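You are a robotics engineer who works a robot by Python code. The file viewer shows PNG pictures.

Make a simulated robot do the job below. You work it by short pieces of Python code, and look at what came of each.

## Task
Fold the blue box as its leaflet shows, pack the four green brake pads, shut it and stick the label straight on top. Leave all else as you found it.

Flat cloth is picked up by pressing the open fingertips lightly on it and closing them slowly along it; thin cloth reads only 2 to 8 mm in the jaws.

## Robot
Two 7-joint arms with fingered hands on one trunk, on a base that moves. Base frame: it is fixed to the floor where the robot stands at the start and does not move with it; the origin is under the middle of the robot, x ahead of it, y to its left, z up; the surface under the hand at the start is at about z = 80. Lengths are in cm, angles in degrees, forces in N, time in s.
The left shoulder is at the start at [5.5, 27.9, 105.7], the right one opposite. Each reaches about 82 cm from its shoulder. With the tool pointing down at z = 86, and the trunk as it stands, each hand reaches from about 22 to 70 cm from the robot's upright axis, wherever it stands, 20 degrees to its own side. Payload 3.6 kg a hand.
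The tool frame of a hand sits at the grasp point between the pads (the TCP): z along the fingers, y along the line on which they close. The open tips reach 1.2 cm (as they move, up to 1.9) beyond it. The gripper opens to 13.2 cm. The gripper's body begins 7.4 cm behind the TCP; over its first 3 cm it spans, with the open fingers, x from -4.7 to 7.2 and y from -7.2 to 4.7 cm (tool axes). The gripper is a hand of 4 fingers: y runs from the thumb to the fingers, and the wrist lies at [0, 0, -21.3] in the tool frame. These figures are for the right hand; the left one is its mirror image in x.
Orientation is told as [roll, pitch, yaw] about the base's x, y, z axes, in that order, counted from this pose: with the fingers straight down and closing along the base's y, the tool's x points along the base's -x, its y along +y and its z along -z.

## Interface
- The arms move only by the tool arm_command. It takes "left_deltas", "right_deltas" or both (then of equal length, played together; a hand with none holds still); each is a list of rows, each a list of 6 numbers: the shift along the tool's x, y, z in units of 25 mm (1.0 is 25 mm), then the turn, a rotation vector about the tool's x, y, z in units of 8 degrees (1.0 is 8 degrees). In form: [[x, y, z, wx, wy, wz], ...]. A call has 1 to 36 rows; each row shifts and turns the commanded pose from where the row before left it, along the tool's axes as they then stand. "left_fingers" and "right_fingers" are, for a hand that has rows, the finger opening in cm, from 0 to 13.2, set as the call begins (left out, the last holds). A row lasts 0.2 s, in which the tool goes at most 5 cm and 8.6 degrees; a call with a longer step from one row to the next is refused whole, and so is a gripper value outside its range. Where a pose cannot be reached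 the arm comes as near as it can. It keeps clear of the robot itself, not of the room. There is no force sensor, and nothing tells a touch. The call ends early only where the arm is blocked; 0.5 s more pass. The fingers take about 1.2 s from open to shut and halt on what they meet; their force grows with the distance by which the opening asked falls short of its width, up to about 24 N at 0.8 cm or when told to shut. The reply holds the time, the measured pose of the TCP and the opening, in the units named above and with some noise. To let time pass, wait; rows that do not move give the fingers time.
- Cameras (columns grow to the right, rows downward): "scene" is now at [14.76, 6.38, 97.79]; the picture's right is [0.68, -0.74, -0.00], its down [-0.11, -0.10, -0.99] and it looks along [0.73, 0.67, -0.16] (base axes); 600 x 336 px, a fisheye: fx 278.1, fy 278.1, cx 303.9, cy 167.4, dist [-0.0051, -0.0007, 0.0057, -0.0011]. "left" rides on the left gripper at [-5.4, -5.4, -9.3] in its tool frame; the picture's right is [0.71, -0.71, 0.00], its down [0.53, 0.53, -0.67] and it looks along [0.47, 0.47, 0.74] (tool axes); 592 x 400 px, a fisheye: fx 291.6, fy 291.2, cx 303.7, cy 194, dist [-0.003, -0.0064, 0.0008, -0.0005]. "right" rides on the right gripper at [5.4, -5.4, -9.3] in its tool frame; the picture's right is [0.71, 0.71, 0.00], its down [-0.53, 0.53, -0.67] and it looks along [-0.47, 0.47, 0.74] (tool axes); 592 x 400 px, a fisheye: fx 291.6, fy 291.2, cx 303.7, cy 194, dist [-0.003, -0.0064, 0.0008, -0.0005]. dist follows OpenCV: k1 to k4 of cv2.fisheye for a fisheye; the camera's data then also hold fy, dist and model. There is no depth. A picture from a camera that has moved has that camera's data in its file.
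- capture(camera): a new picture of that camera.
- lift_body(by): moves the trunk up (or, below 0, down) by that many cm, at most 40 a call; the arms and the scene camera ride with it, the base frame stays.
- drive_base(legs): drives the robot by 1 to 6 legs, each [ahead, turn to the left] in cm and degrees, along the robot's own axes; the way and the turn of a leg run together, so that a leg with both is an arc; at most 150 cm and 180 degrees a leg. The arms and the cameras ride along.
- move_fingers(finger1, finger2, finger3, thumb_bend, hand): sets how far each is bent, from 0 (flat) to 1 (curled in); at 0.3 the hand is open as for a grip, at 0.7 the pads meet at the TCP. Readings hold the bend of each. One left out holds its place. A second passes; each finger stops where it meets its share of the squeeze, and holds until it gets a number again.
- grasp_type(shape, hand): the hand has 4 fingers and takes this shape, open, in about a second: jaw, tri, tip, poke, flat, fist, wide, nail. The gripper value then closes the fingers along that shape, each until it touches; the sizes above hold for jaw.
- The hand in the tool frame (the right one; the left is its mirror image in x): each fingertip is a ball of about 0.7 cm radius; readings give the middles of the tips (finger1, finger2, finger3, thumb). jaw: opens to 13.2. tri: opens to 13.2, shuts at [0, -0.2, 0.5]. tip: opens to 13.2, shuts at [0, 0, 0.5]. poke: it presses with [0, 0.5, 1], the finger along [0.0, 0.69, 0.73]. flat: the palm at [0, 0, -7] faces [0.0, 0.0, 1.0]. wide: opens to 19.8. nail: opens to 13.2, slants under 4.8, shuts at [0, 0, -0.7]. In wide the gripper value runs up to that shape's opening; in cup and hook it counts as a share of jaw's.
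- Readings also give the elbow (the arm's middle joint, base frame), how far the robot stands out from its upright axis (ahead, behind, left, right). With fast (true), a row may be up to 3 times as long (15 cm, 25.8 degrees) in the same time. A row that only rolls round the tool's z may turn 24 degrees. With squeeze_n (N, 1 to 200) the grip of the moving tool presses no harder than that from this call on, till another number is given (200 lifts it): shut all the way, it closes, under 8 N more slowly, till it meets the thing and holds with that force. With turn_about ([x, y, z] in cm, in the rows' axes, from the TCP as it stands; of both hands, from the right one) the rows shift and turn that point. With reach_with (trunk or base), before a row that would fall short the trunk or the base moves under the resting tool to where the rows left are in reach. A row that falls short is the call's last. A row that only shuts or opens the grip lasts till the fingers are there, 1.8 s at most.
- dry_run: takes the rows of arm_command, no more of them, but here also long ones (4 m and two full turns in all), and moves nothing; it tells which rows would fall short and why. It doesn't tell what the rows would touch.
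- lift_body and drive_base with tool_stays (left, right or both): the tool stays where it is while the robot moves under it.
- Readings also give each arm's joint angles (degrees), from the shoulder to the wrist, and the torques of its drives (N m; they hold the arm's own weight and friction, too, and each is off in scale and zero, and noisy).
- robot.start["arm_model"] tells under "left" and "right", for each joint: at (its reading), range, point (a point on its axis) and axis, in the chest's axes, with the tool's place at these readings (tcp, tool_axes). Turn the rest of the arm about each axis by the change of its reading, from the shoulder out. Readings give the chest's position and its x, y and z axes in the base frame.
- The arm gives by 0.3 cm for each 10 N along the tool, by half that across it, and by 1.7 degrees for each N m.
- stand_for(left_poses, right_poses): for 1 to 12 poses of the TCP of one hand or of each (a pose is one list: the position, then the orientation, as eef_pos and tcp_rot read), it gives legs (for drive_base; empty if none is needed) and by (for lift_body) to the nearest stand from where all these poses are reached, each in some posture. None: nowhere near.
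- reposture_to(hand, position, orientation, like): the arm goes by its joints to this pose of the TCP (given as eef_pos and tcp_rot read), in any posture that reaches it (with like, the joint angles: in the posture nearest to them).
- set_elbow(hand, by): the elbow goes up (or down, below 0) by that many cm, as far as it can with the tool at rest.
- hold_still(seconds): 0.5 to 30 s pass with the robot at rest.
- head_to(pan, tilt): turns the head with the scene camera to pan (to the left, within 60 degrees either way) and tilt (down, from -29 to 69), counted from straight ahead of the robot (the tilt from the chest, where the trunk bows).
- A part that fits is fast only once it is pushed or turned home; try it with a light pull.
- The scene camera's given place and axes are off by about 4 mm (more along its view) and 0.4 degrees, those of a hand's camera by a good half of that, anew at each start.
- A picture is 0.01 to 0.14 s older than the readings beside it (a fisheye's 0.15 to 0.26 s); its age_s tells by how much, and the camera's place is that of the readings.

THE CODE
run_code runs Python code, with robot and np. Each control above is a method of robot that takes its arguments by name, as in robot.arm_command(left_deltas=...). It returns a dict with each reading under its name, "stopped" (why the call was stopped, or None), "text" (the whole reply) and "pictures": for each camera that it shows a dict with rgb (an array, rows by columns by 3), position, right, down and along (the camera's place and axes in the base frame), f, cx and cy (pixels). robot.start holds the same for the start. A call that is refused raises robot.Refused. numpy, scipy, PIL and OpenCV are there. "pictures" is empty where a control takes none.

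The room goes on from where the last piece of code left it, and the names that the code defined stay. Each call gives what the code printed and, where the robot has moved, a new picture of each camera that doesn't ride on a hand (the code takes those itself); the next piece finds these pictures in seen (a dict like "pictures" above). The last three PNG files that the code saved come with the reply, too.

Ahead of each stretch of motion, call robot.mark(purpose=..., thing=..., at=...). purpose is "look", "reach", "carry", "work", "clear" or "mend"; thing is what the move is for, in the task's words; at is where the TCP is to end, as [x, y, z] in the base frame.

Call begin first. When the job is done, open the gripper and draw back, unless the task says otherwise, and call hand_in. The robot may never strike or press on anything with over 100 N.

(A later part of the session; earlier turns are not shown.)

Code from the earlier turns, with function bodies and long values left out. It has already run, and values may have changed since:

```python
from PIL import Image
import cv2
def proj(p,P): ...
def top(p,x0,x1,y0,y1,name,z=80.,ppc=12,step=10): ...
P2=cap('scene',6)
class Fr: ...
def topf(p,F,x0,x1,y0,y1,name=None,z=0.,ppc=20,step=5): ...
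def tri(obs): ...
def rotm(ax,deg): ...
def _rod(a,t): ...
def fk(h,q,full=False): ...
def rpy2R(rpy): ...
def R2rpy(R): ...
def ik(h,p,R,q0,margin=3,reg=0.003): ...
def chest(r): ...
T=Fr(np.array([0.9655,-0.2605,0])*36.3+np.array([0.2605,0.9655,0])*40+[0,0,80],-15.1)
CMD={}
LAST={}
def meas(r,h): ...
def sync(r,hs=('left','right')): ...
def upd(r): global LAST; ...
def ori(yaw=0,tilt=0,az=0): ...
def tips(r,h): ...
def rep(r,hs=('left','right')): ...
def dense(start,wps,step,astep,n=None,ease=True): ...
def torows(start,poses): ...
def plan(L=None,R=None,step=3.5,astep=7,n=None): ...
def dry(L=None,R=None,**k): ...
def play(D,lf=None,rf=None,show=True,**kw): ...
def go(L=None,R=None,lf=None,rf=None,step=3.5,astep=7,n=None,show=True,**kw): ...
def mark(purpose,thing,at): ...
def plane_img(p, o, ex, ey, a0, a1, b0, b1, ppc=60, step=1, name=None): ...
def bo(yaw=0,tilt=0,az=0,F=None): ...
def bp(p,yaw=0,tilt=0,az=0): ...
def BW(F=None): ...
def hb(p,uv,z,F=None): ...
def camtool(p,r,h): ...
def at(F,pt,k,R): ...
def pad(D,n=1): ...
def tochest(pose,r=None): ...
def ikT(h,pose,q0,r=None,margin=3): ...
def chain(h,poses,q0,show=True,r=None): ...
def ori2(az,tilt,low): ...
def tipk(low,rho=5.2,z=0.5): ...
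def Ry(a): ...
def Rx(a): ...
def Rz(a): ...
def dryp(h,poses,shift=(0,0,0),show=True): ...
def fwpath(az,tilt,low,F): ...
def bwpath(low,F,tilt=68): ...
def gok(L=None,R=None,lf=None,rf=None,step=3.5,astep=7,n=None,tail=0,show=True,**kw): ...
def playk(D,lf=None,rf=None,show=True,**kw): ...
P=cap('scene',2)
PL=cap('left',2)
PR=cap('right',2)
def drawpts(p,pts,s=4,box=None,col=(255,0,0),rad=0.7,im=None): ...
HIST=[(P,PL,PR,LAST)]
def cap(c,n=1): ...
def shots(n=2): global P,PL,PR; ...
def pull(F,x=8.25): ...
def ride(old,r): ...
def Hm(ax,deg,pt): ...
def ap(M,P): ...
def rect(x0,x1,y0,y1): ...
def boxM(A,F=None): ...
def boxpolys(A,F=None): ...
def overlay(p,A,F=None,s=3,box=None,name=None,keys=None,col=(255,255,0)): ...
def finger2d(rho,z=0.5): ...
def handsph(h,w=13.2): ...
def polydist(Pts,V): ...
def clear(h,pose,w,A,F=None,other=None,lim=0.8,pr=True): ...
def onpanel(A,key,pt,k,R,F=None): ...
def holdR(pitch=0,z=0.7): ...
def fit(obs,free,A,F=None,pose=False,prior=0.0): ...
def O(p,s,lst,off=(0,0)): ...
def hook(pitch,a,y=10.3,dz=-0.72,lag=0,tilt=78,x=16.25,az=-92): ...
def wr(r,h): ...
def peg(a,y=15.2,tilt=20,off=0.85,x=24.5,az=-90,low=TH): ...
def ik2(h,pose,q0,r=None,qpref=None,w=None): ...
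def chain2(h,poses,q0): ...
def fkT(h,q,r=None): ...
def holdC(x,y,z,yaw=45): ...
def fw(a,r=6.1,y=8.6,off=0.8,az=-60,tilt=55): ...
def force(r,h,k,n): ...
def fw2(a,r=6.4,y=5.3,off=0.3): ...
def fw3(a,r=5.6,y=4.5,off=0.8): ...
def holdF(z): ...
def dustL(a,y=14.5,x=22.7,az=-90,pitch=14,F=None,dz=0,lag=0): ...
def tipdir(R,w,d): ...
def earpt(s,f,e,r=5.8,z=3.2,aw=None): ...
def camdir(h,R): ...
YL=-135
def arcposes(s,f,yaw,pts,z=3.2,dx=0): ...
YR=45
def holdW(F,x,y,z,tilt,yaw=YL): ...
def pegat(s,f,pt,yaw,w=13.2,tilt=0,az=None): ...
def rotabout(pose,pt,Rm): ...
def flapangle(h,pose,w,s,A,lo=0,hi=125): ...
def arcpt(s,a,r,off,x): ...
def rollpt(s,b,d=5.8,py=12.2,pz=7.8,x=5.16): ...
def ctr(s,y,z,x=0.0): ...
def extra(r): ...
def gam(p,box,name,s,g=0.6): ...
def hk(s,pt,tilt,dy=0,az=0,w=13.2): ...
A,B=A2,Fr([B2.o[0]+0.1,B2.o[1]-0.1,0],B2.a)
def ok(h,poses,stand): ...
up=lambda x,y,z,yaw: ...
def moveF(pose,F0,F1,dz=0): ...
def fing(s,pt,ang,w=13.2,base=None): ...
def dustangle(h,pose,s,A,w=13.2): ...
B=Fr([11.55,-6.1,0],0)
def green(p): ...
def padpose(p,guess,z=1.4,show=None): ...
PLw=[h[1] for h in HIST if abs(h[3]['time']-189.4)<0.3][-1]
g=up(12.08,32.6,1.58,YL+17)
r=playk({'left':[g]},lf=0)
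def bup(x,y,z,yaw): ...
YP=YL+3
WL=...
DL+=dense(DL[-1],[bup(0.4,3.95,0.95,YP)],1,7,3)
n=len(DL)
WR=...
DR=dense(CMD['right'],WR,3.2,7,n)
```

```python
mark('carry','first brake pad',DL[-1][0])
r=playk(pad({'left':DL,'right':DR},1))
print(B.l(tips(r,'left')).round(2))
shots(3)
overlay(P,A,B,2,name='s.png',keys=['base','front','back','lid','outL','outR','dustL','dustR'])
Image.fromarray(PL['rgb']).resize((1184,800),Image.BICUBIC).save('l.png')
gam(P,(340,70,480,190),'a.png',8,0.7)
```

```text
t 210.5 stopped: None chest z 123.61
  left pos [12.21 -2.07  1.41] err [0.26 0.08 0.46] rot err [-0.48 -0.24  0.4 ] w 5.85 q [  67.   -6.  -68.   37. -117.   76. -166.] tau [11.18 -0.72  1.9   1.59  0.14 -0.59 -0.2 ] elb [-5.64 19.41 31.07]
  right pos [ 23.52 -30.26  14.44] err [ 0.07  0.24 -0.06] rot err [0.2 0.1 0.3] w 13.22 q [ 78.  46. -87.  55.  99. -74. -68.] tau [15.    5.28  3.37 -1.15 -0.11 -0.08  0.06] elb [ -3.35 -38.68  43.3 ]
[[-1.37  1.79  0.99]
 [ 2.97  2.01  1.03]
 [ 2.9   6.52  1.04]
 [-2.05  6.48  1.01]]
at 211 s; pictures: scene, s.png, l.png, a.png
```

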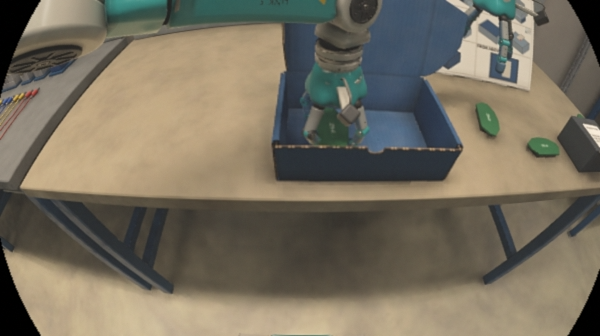

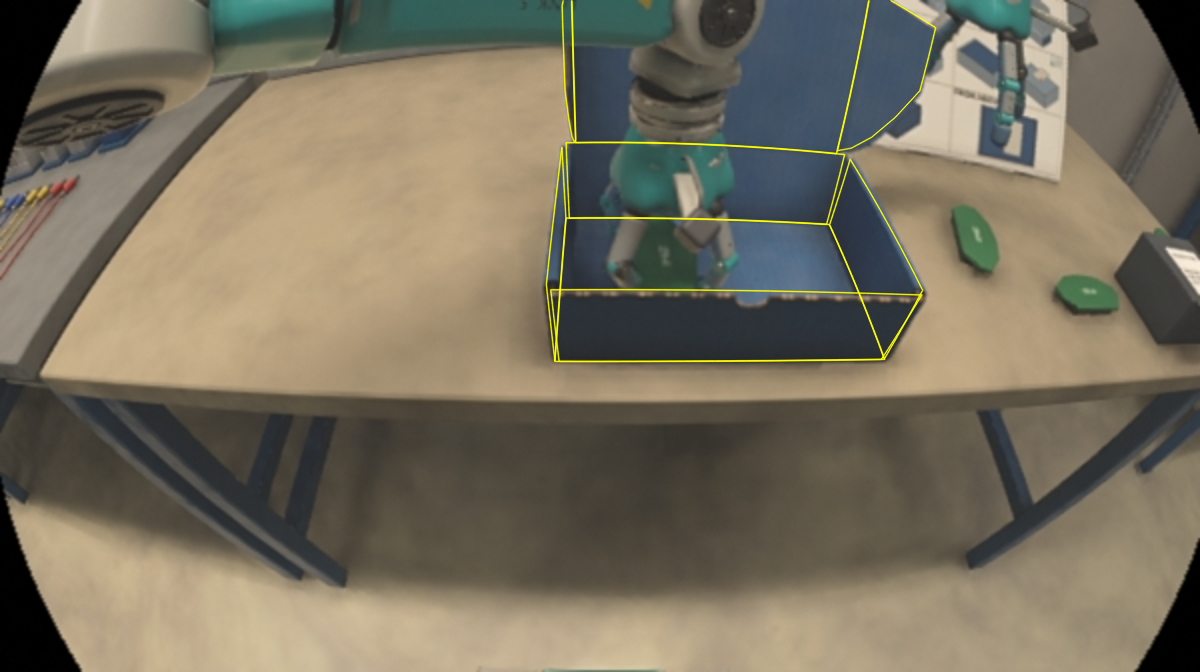

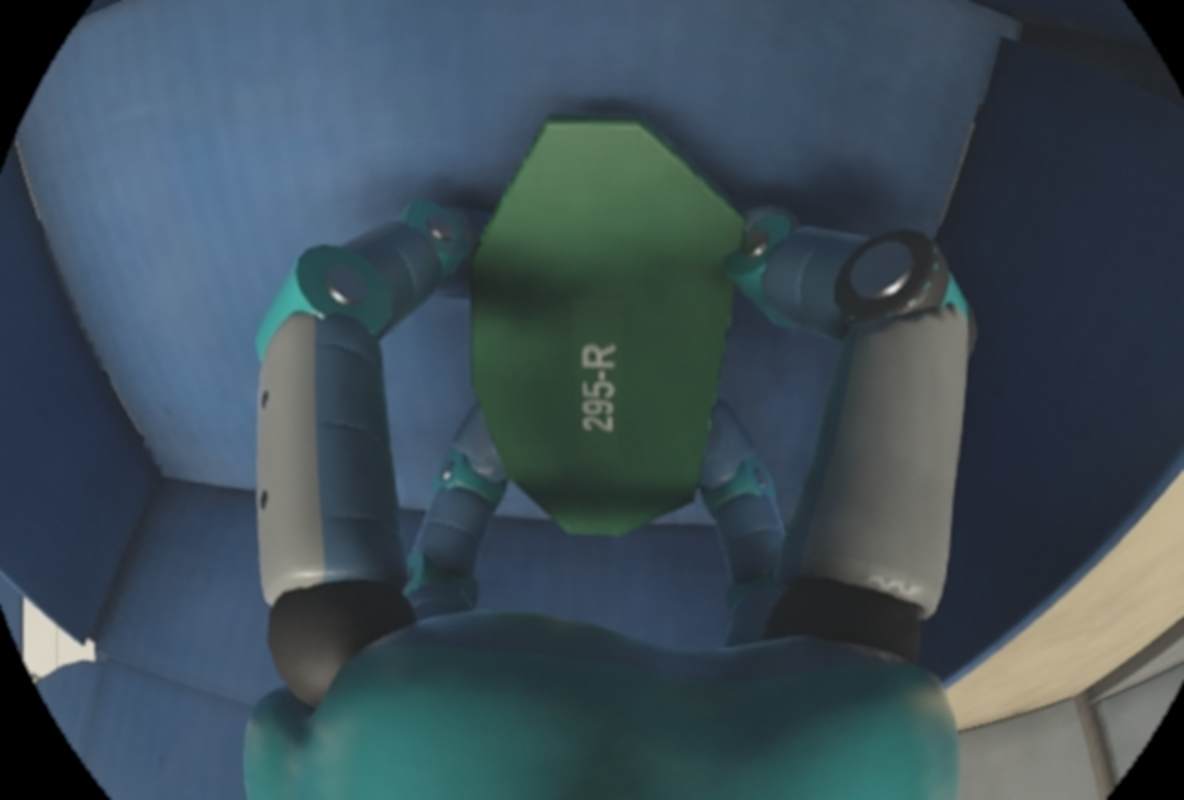

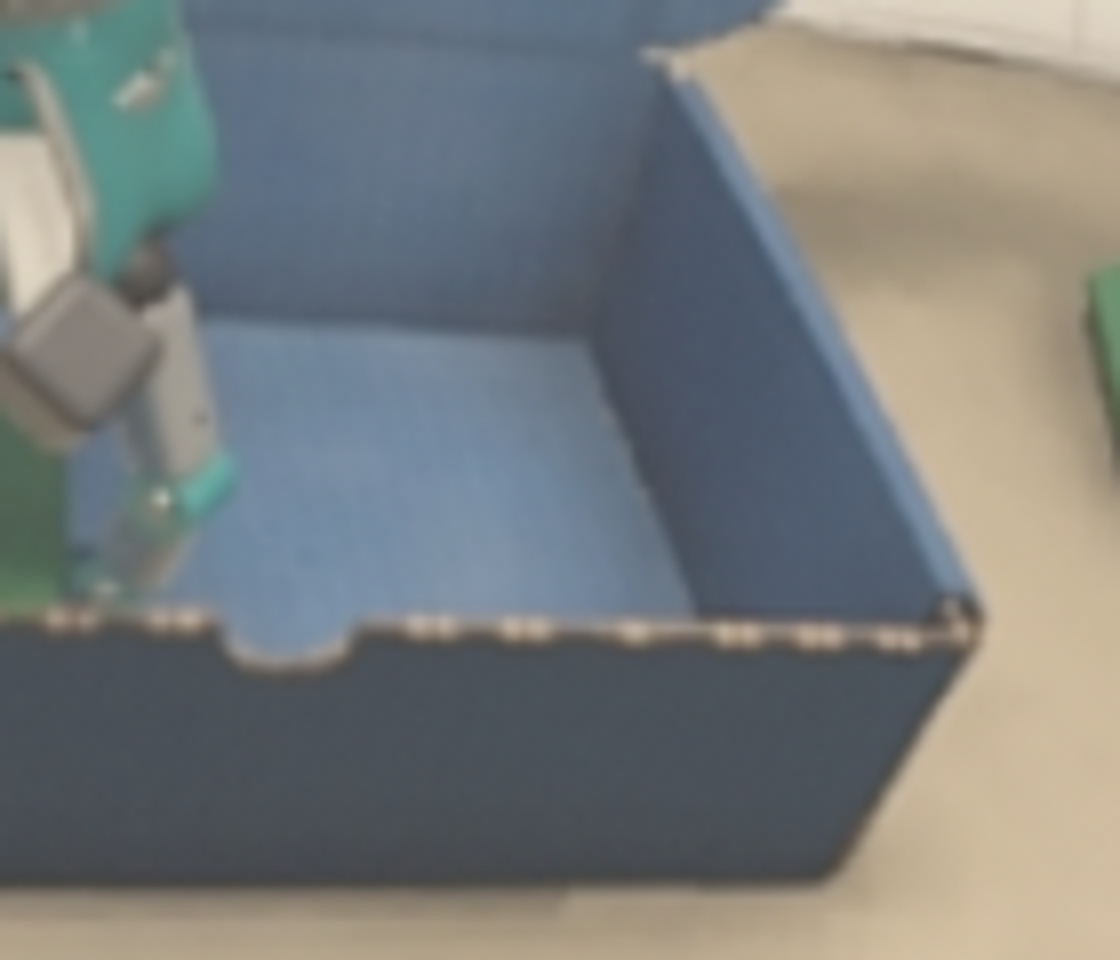

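```python
DARC=[(8.5,17.1,14.1,-90),(6.0,16.1,14.2,-88),(4.3,14.2,14.2,-84),(3.8,11.8,14.2,-78),(4.5,9.2,14.2,-71),(6.1,7.4,14.2,-65),(7.7,6.85,14.2,-60),(8.6,6.75,14.2,-58)]
WD=[fing(-1,p[:3],p[3]) for p in DARC]
DR=plan(R=WD,step=1.7)['right']; DR+=[DR[-1]]
l1=(CMD['left'][0]+[0,0,-0.3],CMD['left'][1]); DL=[l1]*len(DR)
for b in DR[::3]: clear('right',b,13.2,{**A,'dustR':0,'lid':-6},B,other=('left',l1,6),lim=-0.5)
mark('work','right dust flap of the blue box',WD[-1][0])
r=playk({'left':DL,'right':DR})
Pm=cap('scene'); PRm=cap('right')
W2=[fing(-1,[6.0,7.6,14.2],-65),fing(-1,[4.3,10.4,14.2],-66),fing(-1,[3.6,15.4,14],-62),up(16.5,-32,11,-50),up(17.75,-35.2,7.5,-63.5)]
D2=dense(WD[-1],W2[:3],2.6,7,dense(WD[-1],W2[:3],2.6,7))+dense(W2[2],W2[3:],3.5,7.5,dense(W2[2],W2[3:],3.5,7.5))
mark('reach','second brake pad',W2[-1][0])
r=playk(pad({'right':D2},1))
shots(3)
A.update(dustR=88)
overlay(P,A,B,2,name='s.png',keys=['base','front','back','lid','outL','outR','dustL','dustR'])
Image.fromarray(PR['rgb']).resize((1184,800),Image.BICUBIC).save('r.png')
Image.fromarray(PL['rgb']).resize((1184,800),Image.BICUBIC).save('l.png')
print(padpose(PR,(17.7,-35),1.35))
```

```text
dustR/f2mid:-0.9 dustR/f2dist:-0.8
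   
   
   
   dustR/f3mid:-0.8
t 213.6 stopped: None chest z 123.49
  left pos [12.21 -2.11  1.4 ] err [0.26 0.04 0.75] rot err [-0.41 -0.31  0.4 ] w 5.85 q [  67.   -6.  -68.   37. -117.   76. -166.] tau [ 8.61 -1.63  1.41  1.35  0.41 -0.4  -0.17] elb [-5.67 19.3  30.96]
  right pos [ 16.32 -18.89  14.73] err [0.03 0.16 0.03] rot err [0.28 0.06 0.3 ] w 13.17 q [ 82.  47. -89.  82.  94. -72.  -8.] tau [14.35  4.9   4.13 -0.78 -0.3   0.16  0.19] elb [ -3.04 -38.57  44.81]
t 216.2 stopped: None chest z 123.64
  left pos [12.21 -2.12  1.4 ] err [0.26 0.03 0.75] rot err [-0.41 -0.31  0.4 ] w 5.85 q [  67.   -6.  -68.   37. -117.   76. -166.] tau [ 8.75 -1.37  1.44  1.3   0.39 -0.48 -0.17] elb [-5.48 19.24 31.21]
  right pos [ 17.91 -35.15   7.5 ] err [0.16 0.05 0.  ] rot err [ 0.27 -0.09  0.3 ] w 13.17 q [ 71.  55. -91.  68.  97. -63.  -1.] tau [13.5   6.31  3.16 -0.81 -0.07 -0.05  0.22] elb [ -6.62 -44.    41.27]
(array([ 18.43, -35.68]), np.float64(-18.4), 10.29, 4.7)
at 216 s; pictures: scene, s.png, r.png, l.png
```

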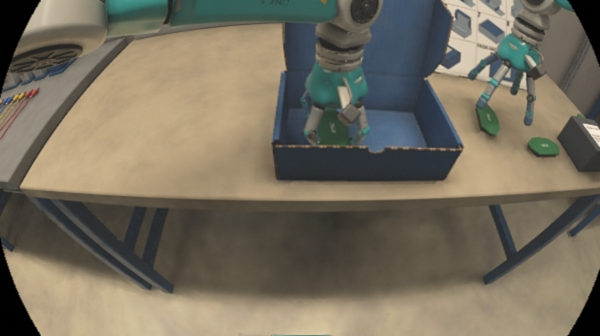

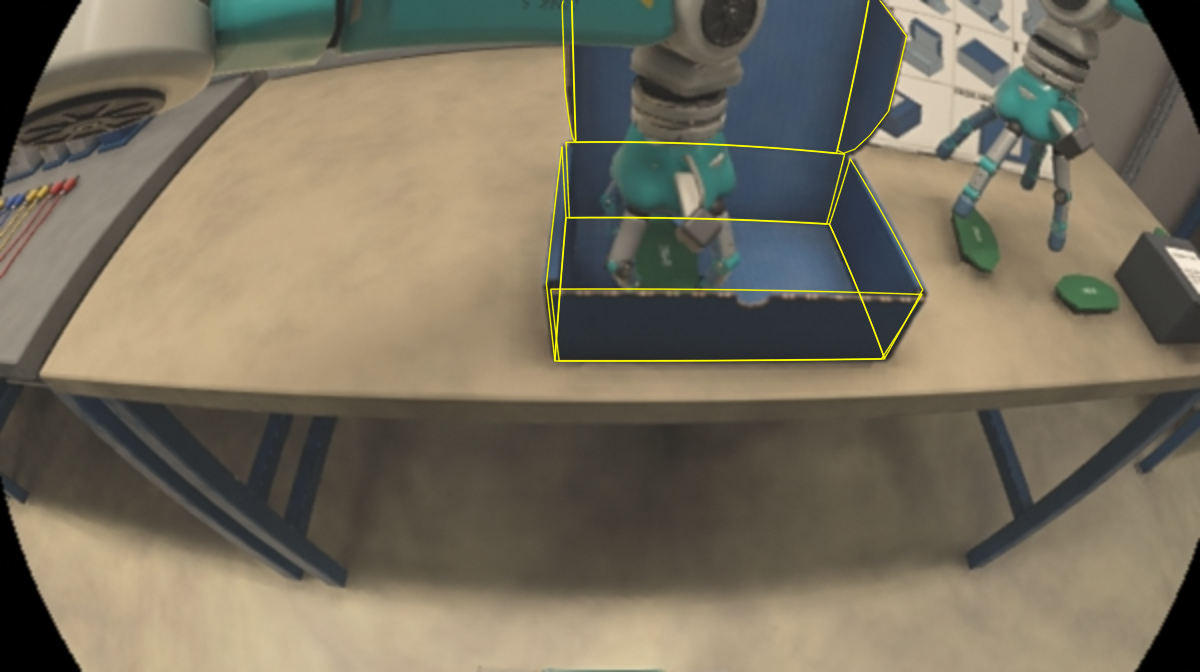

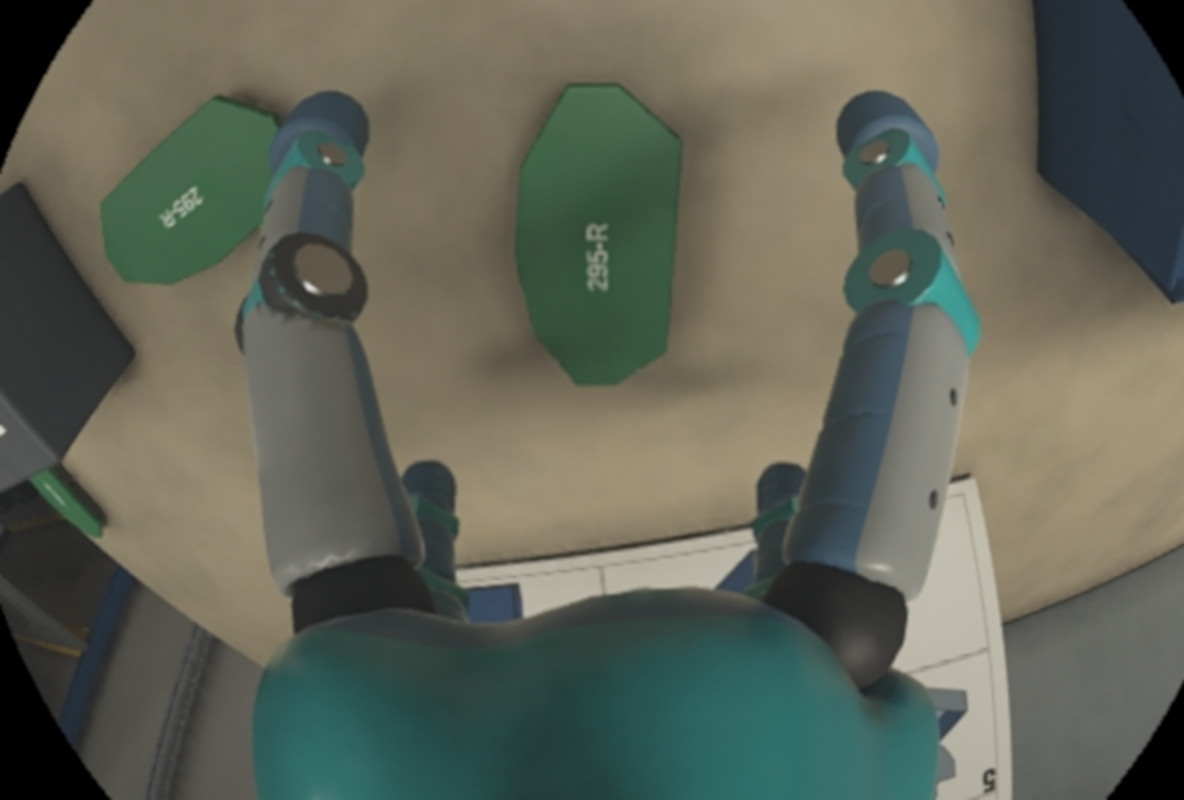

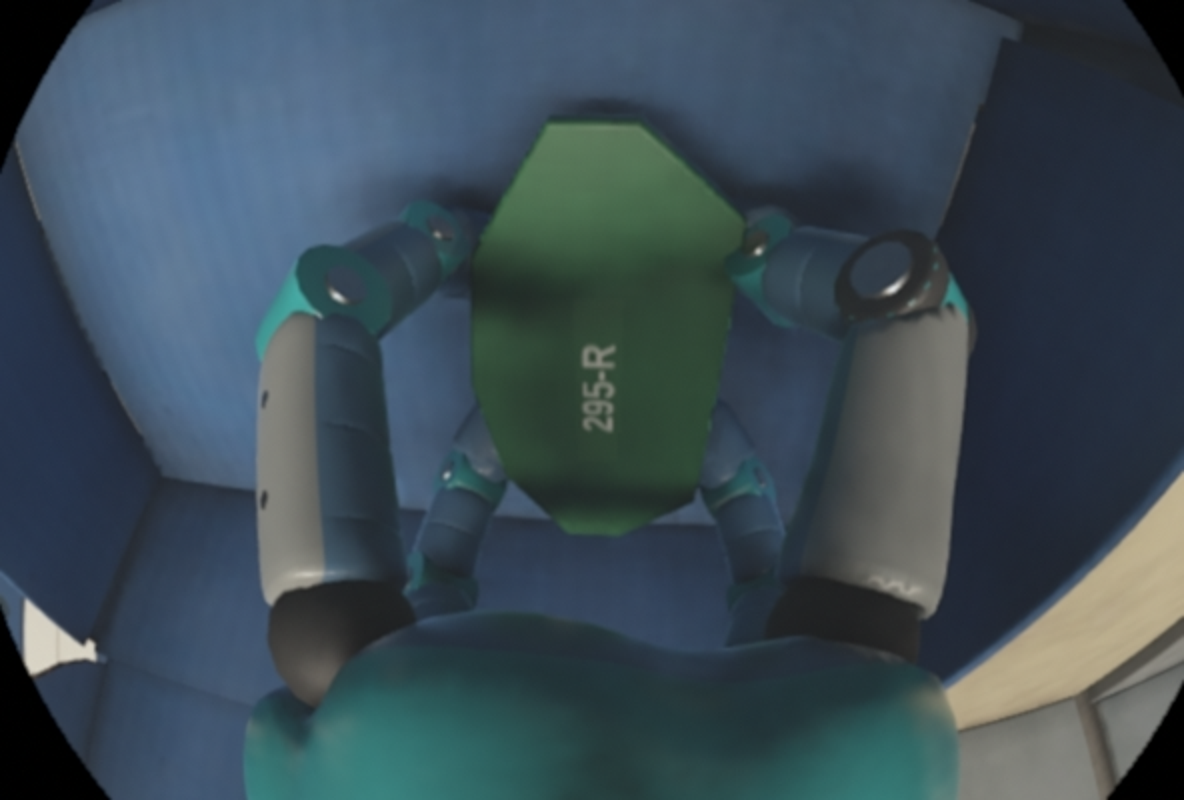

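```python
def tipover(p,r,h,name,s=2):
    im=np.array(Image.fromarray(p['rgb']).resize((592*s,400*s),Image.BICUBIC)); tp=T.w(tips(r,h))
    for t in tp:
        d=t-np.array(p['position']); d/=np.linalg.norm(d); a=np.cross(d,[0,0,1.]); a/=np.linalg.norm(a); b=np.cross(d,a)
        c=np.array([t+0.7*(np.cos(u)*a+np.sin(u)*b) for u in np.linspace(0,6.29,40)])
        cv2.polylines(im,[(((proj(p,c)+0.5)*s-0.5)*16).astype(np.int32)],False,(255,255,0),1,cv2.LINE_AA,4)
    Image.fromarray(im).save(name)
tipover(PR,LAST,'right','r.png')
print(padpose(PR,(10.5,-47.8),1.35))
```

```text
(array([ 11.41, -47.97]), np.float64(-86.0), 10.33, 4.71)
at 216 s; pictures: r.png
```

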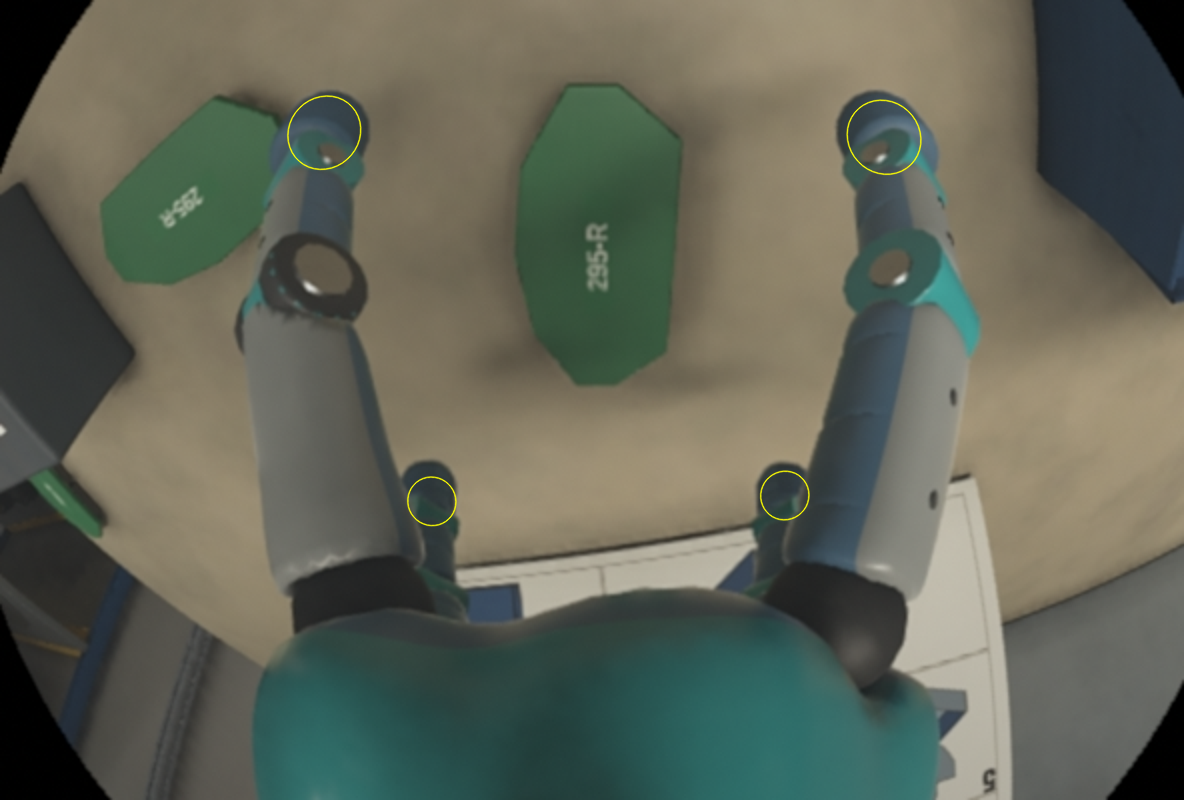

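```python
g=up(18.2,-35.68,1.55,-45-18.4)
DR=dense(CMD['right'],[up(18.15,-35.65,3.2,-63.4),g],1,7,5)
DL=[bup(0.4,3.95,1.5,YP),bup(0.4,3.95,1.7,YP),bup(0.4,3.95,3.5,YP),bup(0.2,3.95,6.5,YP),bup(-0.2,4.0,9.6,YP+2)]
mark('reach','second brake pad',g[0])
r=playk({'left':DL,'right':DR},lf=10.0,rf=10.4,show=False)
PLa=cap('left')
park=up(-11,27,15,-60)
WL=[bup(-3,5.5,11.8,YP+8),bup(-8,11,13,YP+20),park]
DL=plan(L=WL,step=3.6,astep=7.5)['left']
for a in DL[:6]: clear('left',a,10,A,B,lim=0.8)
r=playk({'left':DL,'right':[g]*len(DL)},rf=0)
print(tips(r,'right').round(2))
shots(2)
Image.fromarray(PR['rgb']).resize((1184,800),Image.BICUBIC).save('r.png')
Image.fromarray(PLa['rgb']).resize((1184,800),Image.BICUBIC).save('l.png')
print(padpose(PLa,(12,-2),1.5),padpose(P,(12,-2),1.5),padpose(PR,(18.4,-35.6),1.4))
```

```text
Traceback (most recent call last):
  File "code129", line 11, in <module>
    r=playk({'left':DL,'right':[g]*len(DL)},rf=0)
  File "code24", line 9, in playk
    if not t.startswith('every row is in reach'): raise RuntimeError(t[:700])
                                                  ^^^^^^^^^^^^^^^^^^^^^^^^^^^
RuntimeError: left hand would fall short: row 11 (row 11: joint 4, 6 at its end (1 is at the shoulder); short by 1.8 cm and 3.0 degrees; the last pose is in reach with the trunk moved by -5.0 cm; with reach_with the robot looks for a place from which the rows are in reach)
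left fingertips at the last pose, as now bent (base frame): [[43.3, 52.7, 94.5], [47.4, 59.7, 94.5], [40.4, 63.7, 94.5], [36.4, 56.7, 94.5]]
right fingertips at the last pose, as now bent (base frame): [[52.7, -4.2, 81.1], [59.7, -8.8, 81.0], [55.1, -15.6, 81.0], [48.2, -11.1, 81.0]]
at 218 s; pictures: scene
```

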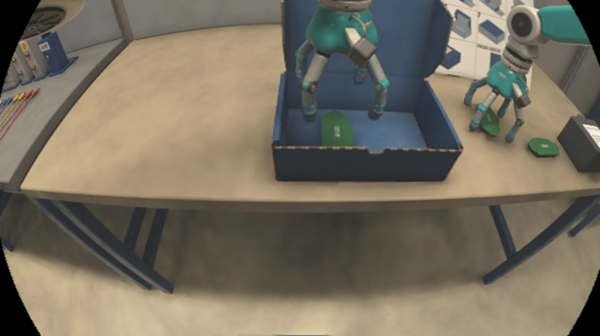

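```python
park=up(-6.5,23,12.5,-70)
WL=[bup(-3,5.5,11.8,YP+8),bup(-8,11,12.5,YP+20),park]
DL=plan(L=WL,step=3.6,astep=7.5)['left']
r=playk({'left':DL,'right':[g]*len(DL)},rf=0)
print(tips(r,'right').round(2))
shots(2)
Image.fromarray(PR['rgb']).resize((1184,800),Image.BICUBIC).save('r.png')
Image.fromarray(PLa['rgb']).resize((1184,800),Image.BICUBIC).save('l.png')
print(padpose(PLa,(12,-2),1.5),padpose(P,(12,-2),1.5),padpose(PR,(18.4,-35.6),1.4))
```

```text
t 221.1 stopped: None chest z 123.75
  left pos [-6.51 23.12 12.58] err [-0.01  0.12  0.08] rot err [-0.26  0.12  0.1 ] w 10.0 q [  43.   52.  -58.  135. -116.   98.  -76.] tau [10.25  4.76  3.45  2.33  0.05  0.07 -0.14] elb [-12.43  51.38  31.16]
  right pos [ 18.26 -35.5    1.52] err [ 0.06  0.18 -0.03] rot err [0.22 0.   0.2 ] w 5.76 q [ 65.  48. -90.  58.  96. -60.  -6.] tau [14.98  6.78  3.23 -0.91 -0.06 -0.2   0.21] elb [ -6.   -41.93  37.72]
[[ 16.7  -32.52   1.21]
 [ 21.24 -33.97   1.1 ]
 [ 19.81 -38.53   1.11]
 [ 15.35 -37.02   1.06]]
(array([12.52, -3.16]), np.float64(-2.6), 9.78, 4.81) (array([13.22, -2.74]), np.float64(-1.9), 8.58, 4.82) (array([ 18.67, -35.84]), np.float64(-14.3), 9.74, 5.38)
at 221 s; pictures: scene, r.png, l.png
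```

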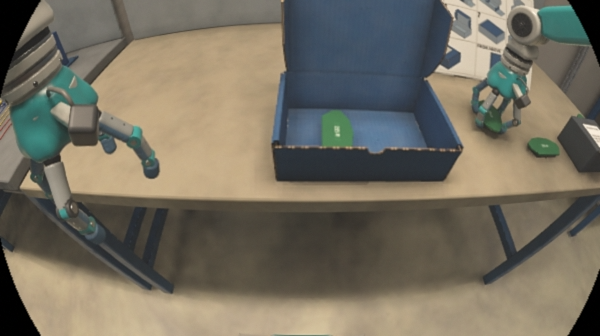

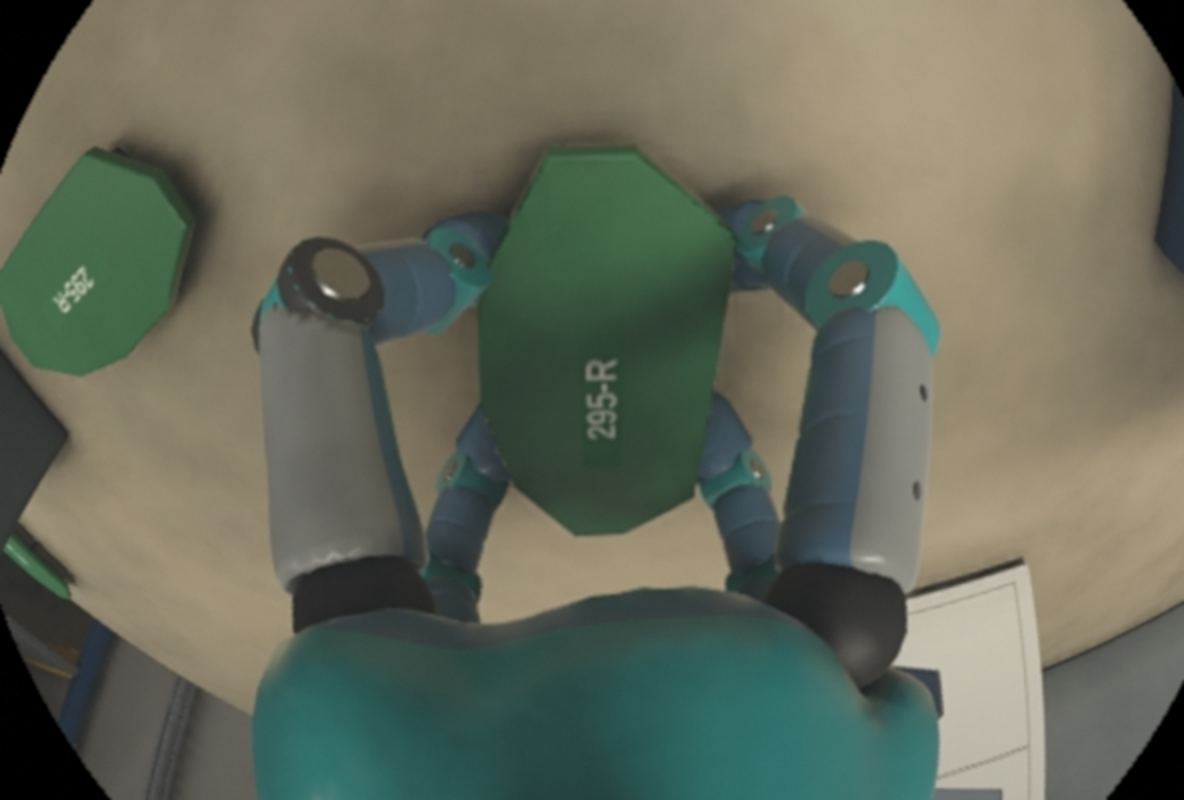

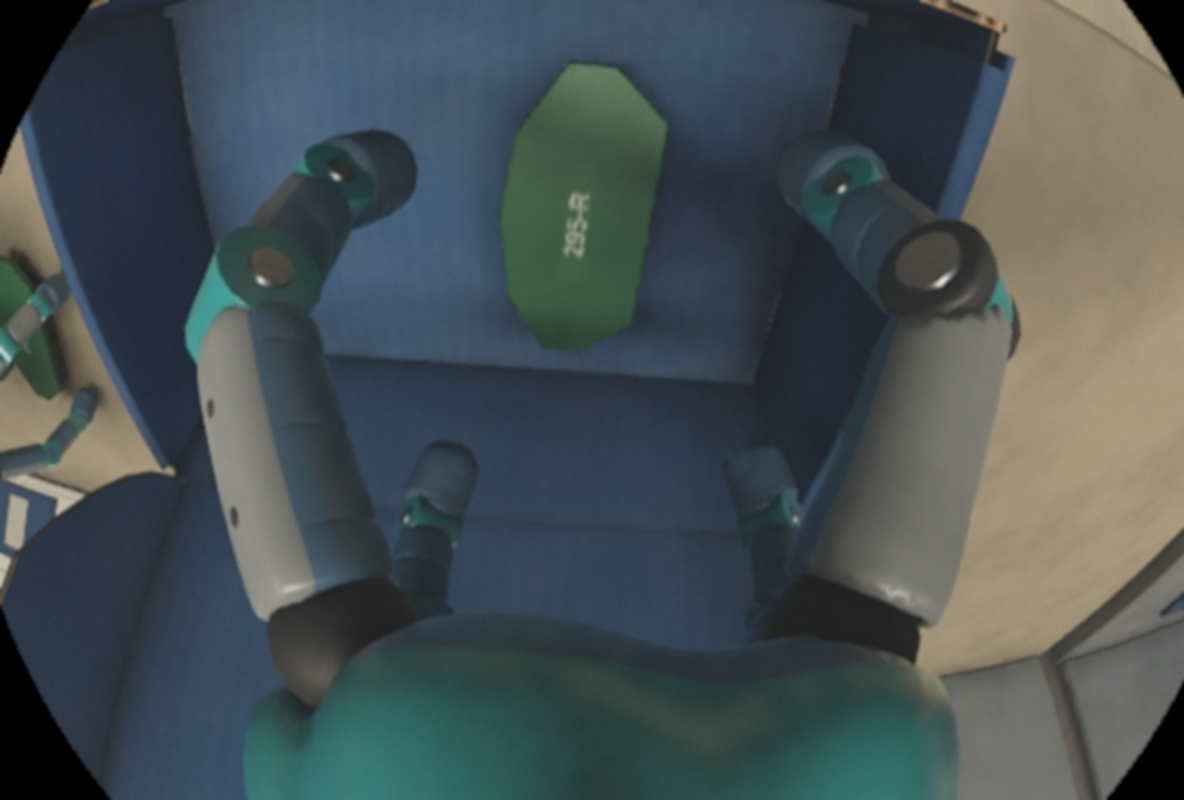

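```python
import inspect
shots(2)
Image.fromarray(P['rgb']).resize((1200,672),Image.LANCZOS).save('s.png')
Image.fromarray(PR['rgb']).resize((1184,800),Image.LANCZOS).save('r.png')
rep(LAST)
print(tips(LAST,'right').round(2))
print(CMD['right'][0], B.__dict__)
```

```text
t 221.1 stopped: None chest z 123.75
  left pos [-6.51 23.12 12.58] err [-0.01  0.12  0.08] rot err [-0.26  0.12  0.1 ] w 10.0 q [  43.   52.  -58.  135. -116.   98.  -76.] tau [10.25  4.76  3.45  2.33  0.05  0.07 -0.14] elb [-12.43  51.38  31.16]
  right pos [ 18.26 -35.5    1.52] err [ 0.06  0.18 -0.03] rot err [0.22 0.   0.2 ] w 5.76 q [ 65.  48. -90.  58.  96. -60.  -6.] tau [14.98  6.78  3.23 -0.91 -0.06 -0.2   0.21] elb [ -6.   -41.93  37.72]
[[ 16.7  -32.52   1.21]
 [ 21.24 -33.97   1.1 ]
 [ 19.81 -38.53   1.11]
 [ 15.35 -37.02   1.06]]
[ 18.2  -35.68   1.55] {'o': array([11.55, -6.1 ,  0.  ]), 'a': 0, 'R': array([[1., 0., 0.],
       [0., 1., 0.],
       [0., 0., 1.]])}
at 221 s; pictures: s.png, r.png
```

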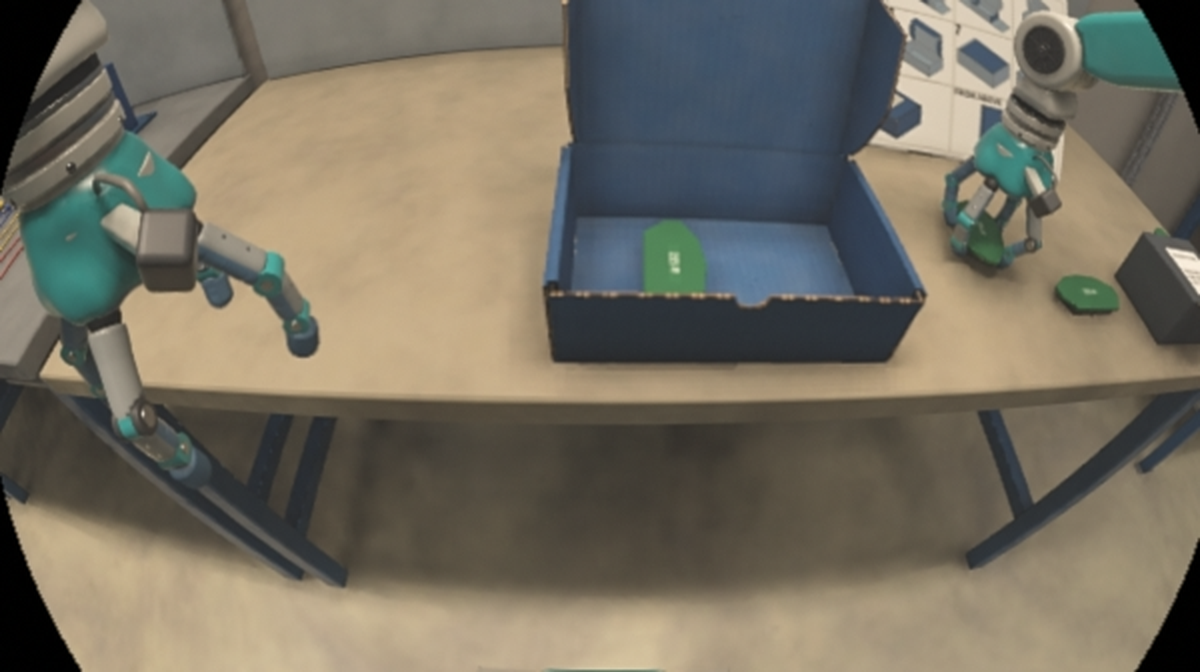

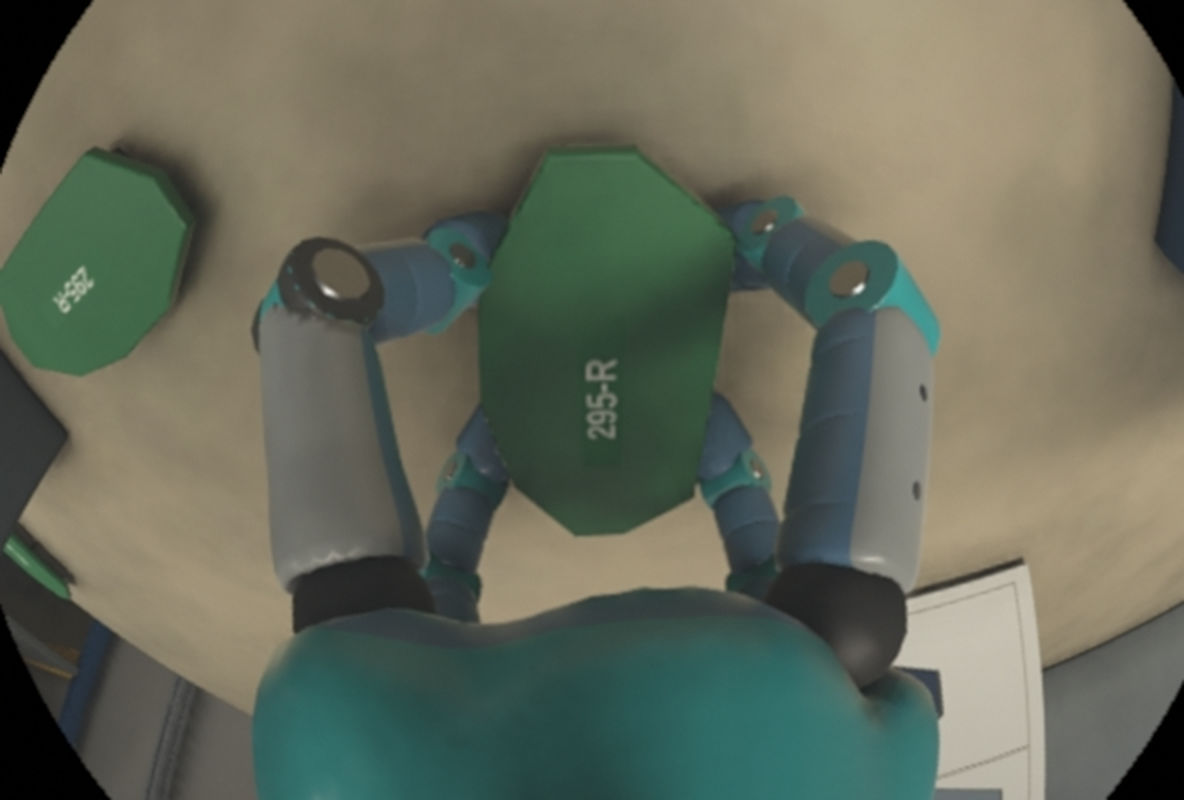

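```python
wps=[up(17.5,-35,6,-62),up(13.5,-31,10.5,-57),bup(-3.0,-17,11.2,-48),bup(-3.0,-9,11.2,-45),bup(-0.8,-5.0,10.8,-45),bup(0.1,-4.7,8.0,-45),bup(0.1,-4.7,4.0,-45)]
D=plan(R=wps,step=3.2,astep=7)
print(len(D['right']))
for p in D['right']:
    print(B.l(p[0]).round(1),end=' '); clear('right',p,5.76,A,B,lim=2.0)
dryp('right',D['right'])
clear('right',bup(0.1,-4.7,1.6,-45),10,A,B,lim=2.5)
clear('right',bup(0.1,-4.7,1.6,-45),9,A,B,lim=2.5)
print(finger2d(5.7))
```

```text
13
[  6.2 -29.1   4.6]    
[  5.  -28.    7.1]    
[  3.3 -26.2   9. ]    
[  1.6 -24.3  10.6]    
[ -0.1 -21.6  10.8]    
[ -1.7 -19.   11. ]    
[ -3.  -16.2  11.2]    dustR/f2prox:1.4 dustR/f2mid:1.5
[ -3.  -13.1  11.2]    dustR/f2prox:1.9
[ -3.  -10.   11.2]    
[-2.  -7.1 11. ]    dustR/f3mid:0.6 dustR/f3prox:0.6 dustR/palm:1.9
[-0.6 -4.9 10.1]    
[ 0.1 -4.7  7.1]    
[ 0.1 -4.7  4. ]    
every row is in reach
   base/f1dist:0.2 base/f2dist:0.2 base/f3dist:0.2 base/thdist:0.2 TABLE/f1dist:0.4 TABLE/f2dist:0.4 TABLE/f3dist:0.4 TABLE/thdist:0.4 inR/f3mid:1.3
   base/f1dist:0.2 base/f2dist:0.2 base/f3dist:0.2 base/thdist:0.2 TABLE/f1dist:0.4 TABLE/f2dist:0.4 TABLE/f3dist:0.4 TABLE/thdist:0.4 base/f1mid:1.3
(array([ 3.1, -7.6]), array([ 5.65, -3.42]), array([ 6.69, -0.76]), array([5.7, 0.5]))
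at 221 s; pictures: scene
```

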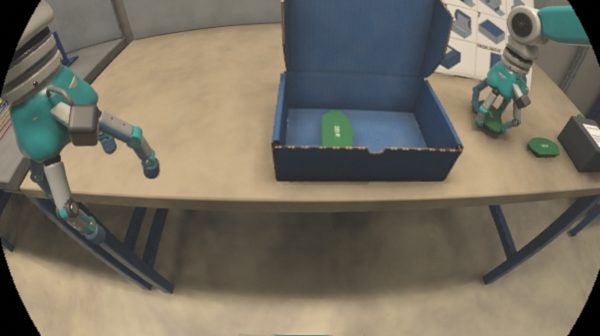

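```python
wps=[up(17.5,-35,6,-62),up(13.2,-31,10.5,-57),bup(-3.5,-17,11.2,-48),bup(-3.5,-7.5,11.2,-45),bup(-2.2,-4.7,11.0,-45),bup(0.0,-4.5,9.6,-45),bup(0.1,-4.6,6.5,-45),bup(0.1,-4.6,3.5,-45)]
D=plan(R=wps,step=3.0,astep=7)
for p in D['right']:
    print(B.l(p[0]).round(1),end=' '); clear('right',p,5.76,A,B,lim=2.0)
mark('carry','green brake pad 2',B.w([0.1,-4.6,1.65]))
r=playk(D)
shots(2)
Image.fromarray(PR['rgb']).resize((1184,800),Image.LANCZOS).save('r.png')
Image.fromarray(P['rgb']).resize((1200,672),Image.LANCZOS).save('s.png')
```

```text
[  6.2 -29.2   4.3]    
[  5.3 -28.3   6.7]    
[  3.6 -26.7   8.4]    
[  2.  -25.2  10.2]    
[  0.4 -23.   10.7]    
[ -1.1 -20.6  10.9]    
[ -2.7 -18.2  11.1]    
[ -3.5 -15.6  11.2]    dustR/f2prox:1.6 dustR/f2mid:1.7
[ -3.5 -12.8  11.2]    
[-3.5 -9.9 11.2]    
[-3.3 -7.1 11.2]    dustR/f3mid:1.7 dustR/f3prox:1.7
[-2.1 -4.7 10.9]    
[ 0.  -4.5  9.2]    
[ 0.1 -4.6  6.3]    
[ 0.1 -4.6  3.5]    
t 225.3 stopped: None chest z 123.94
  left pos [-6.5  23.17 12.58] err [0.   0.17 0.08] rot err [-0.26  0.12  0.1 ] w 10.0 q [  43.   52.  -58.  135. -116.   98.  -76.] tau [ 9.74  5.24  3.54  2.55  0.04  0.07 -0.11] elb [-12.39  51.35  31.05]
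  right pos [ 11.63 -10.54   3.67] err [-0.02  0.16  0.17] rot err [ 0.07 -0.07  0.2 ] w 5.75 q [ 73.  32. -94.  80.  82. -64.  20.] tau [14.83  3.66  4.31  0.19 -0.04 -0.12  0.1 ] elb [ -2.12 -32.7   37.93]
at 225 s; pictures: scene, r.png, s.png
```

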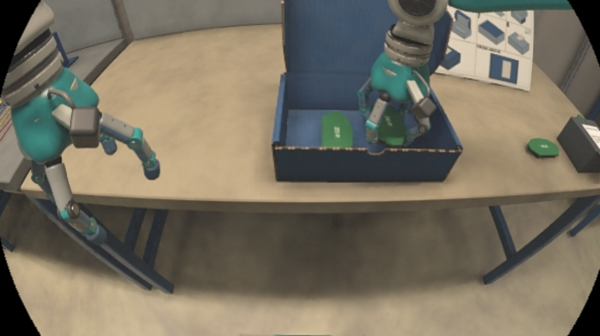

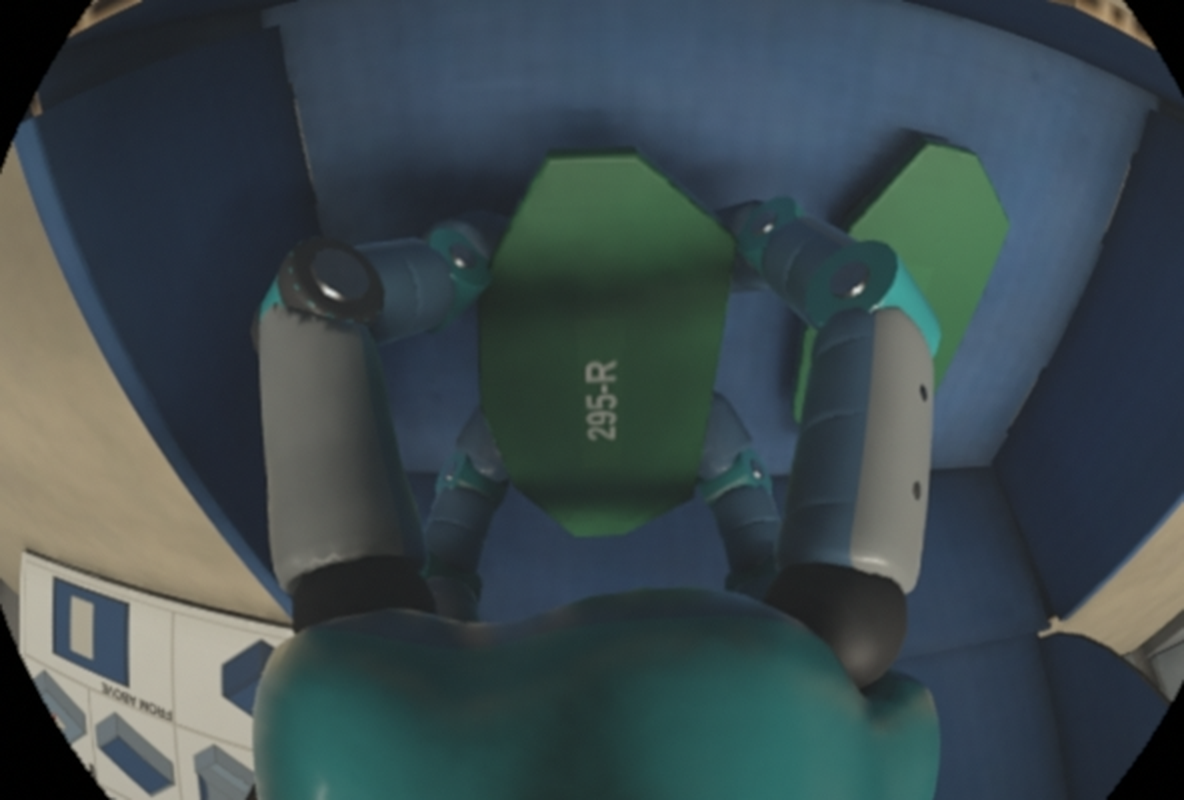

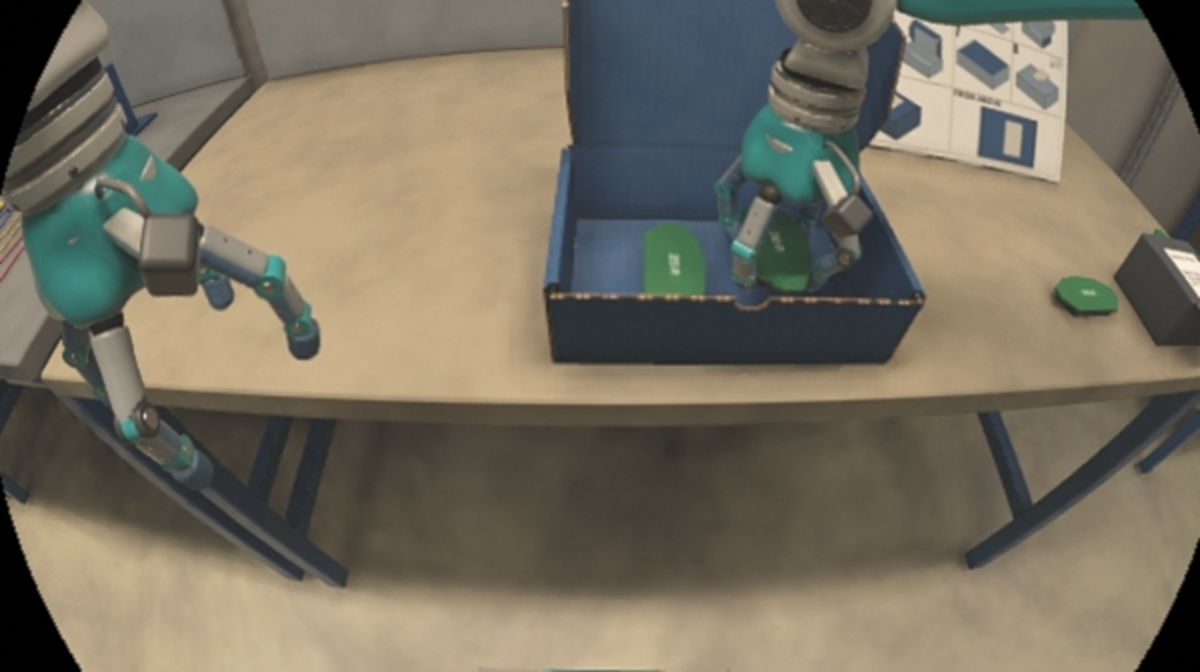

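```python
r=gok(R=[bup(0.1,-4.6,1.5,-45)],step=1.1)
mark('clear','green brake pad 2',B.w([0.1,-4.6,1.5]))
r=gok(R=[bup(0.1,-4.6,1.5,-45)],rf=9.5,n=1)
shots(2)
Image.fromarray(PR['rgb']).resize((1184,800),Image.LANCZOS).save('r.png')
print(padpose(PR,(11.6,-10.7),1.5))
```

```text
t 226.2 stopped: None chest z 123.92
  left pos [-6.5  23.15 12.59] err [-0.    0.15  0.09] rot err [-0.26  0.12  0.1 ] w 10.0 q [  43.   52.  -58.  135. -116.   98.  -76.] tau [10.08  5.85  3.53  2.6   0.03  0.05 -0.11] elb [-12.52  51.63  30.61]
  right pos [ 11.73 -10.81   1.42] err [ 0.08 -0.11 -0.08] rot err [ 0.07 -0.07  0.2 ] w 5.75 q [ 72.  30. -95.  77.  82. -62.  19.] tau [15.16  3.9   3.92  0.68 -0.06 -0.1   0.16] elb [ -1.87 -32.05  36.93]
t 227.7 stopped: None chest z 123.92
  left pos [-6.52 23.17 12.58] err [-0.02  0.17  0.08] rot err [-0.26  0.12  0.1 ] w 10.0 q [  43.   52.  -58.  135. -116.   98.  -76.] tau [ 9.86  5.24  3.51  2.6   0.04  0.07 -0.12] elb [-12.52  51.63  30.61]
  right pos [ 11.71 -10.81   1.45] err [ 0.06 -0.11 -0.05] rot err [ 0.14 -0.14  0.2 ] w 9.66 q [ 72.  30. -95.  78.  82. -62.  19.] tau [14.03  2.97  3.58 -0.05  0.   -0.18  0.13] elb [ -1.87 -32.05  36.93]
(array([ 11.23, -10.84]), np.float64(2.1), 8.09, 4.42)
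at 228 s; pictures: scene, r.png
```

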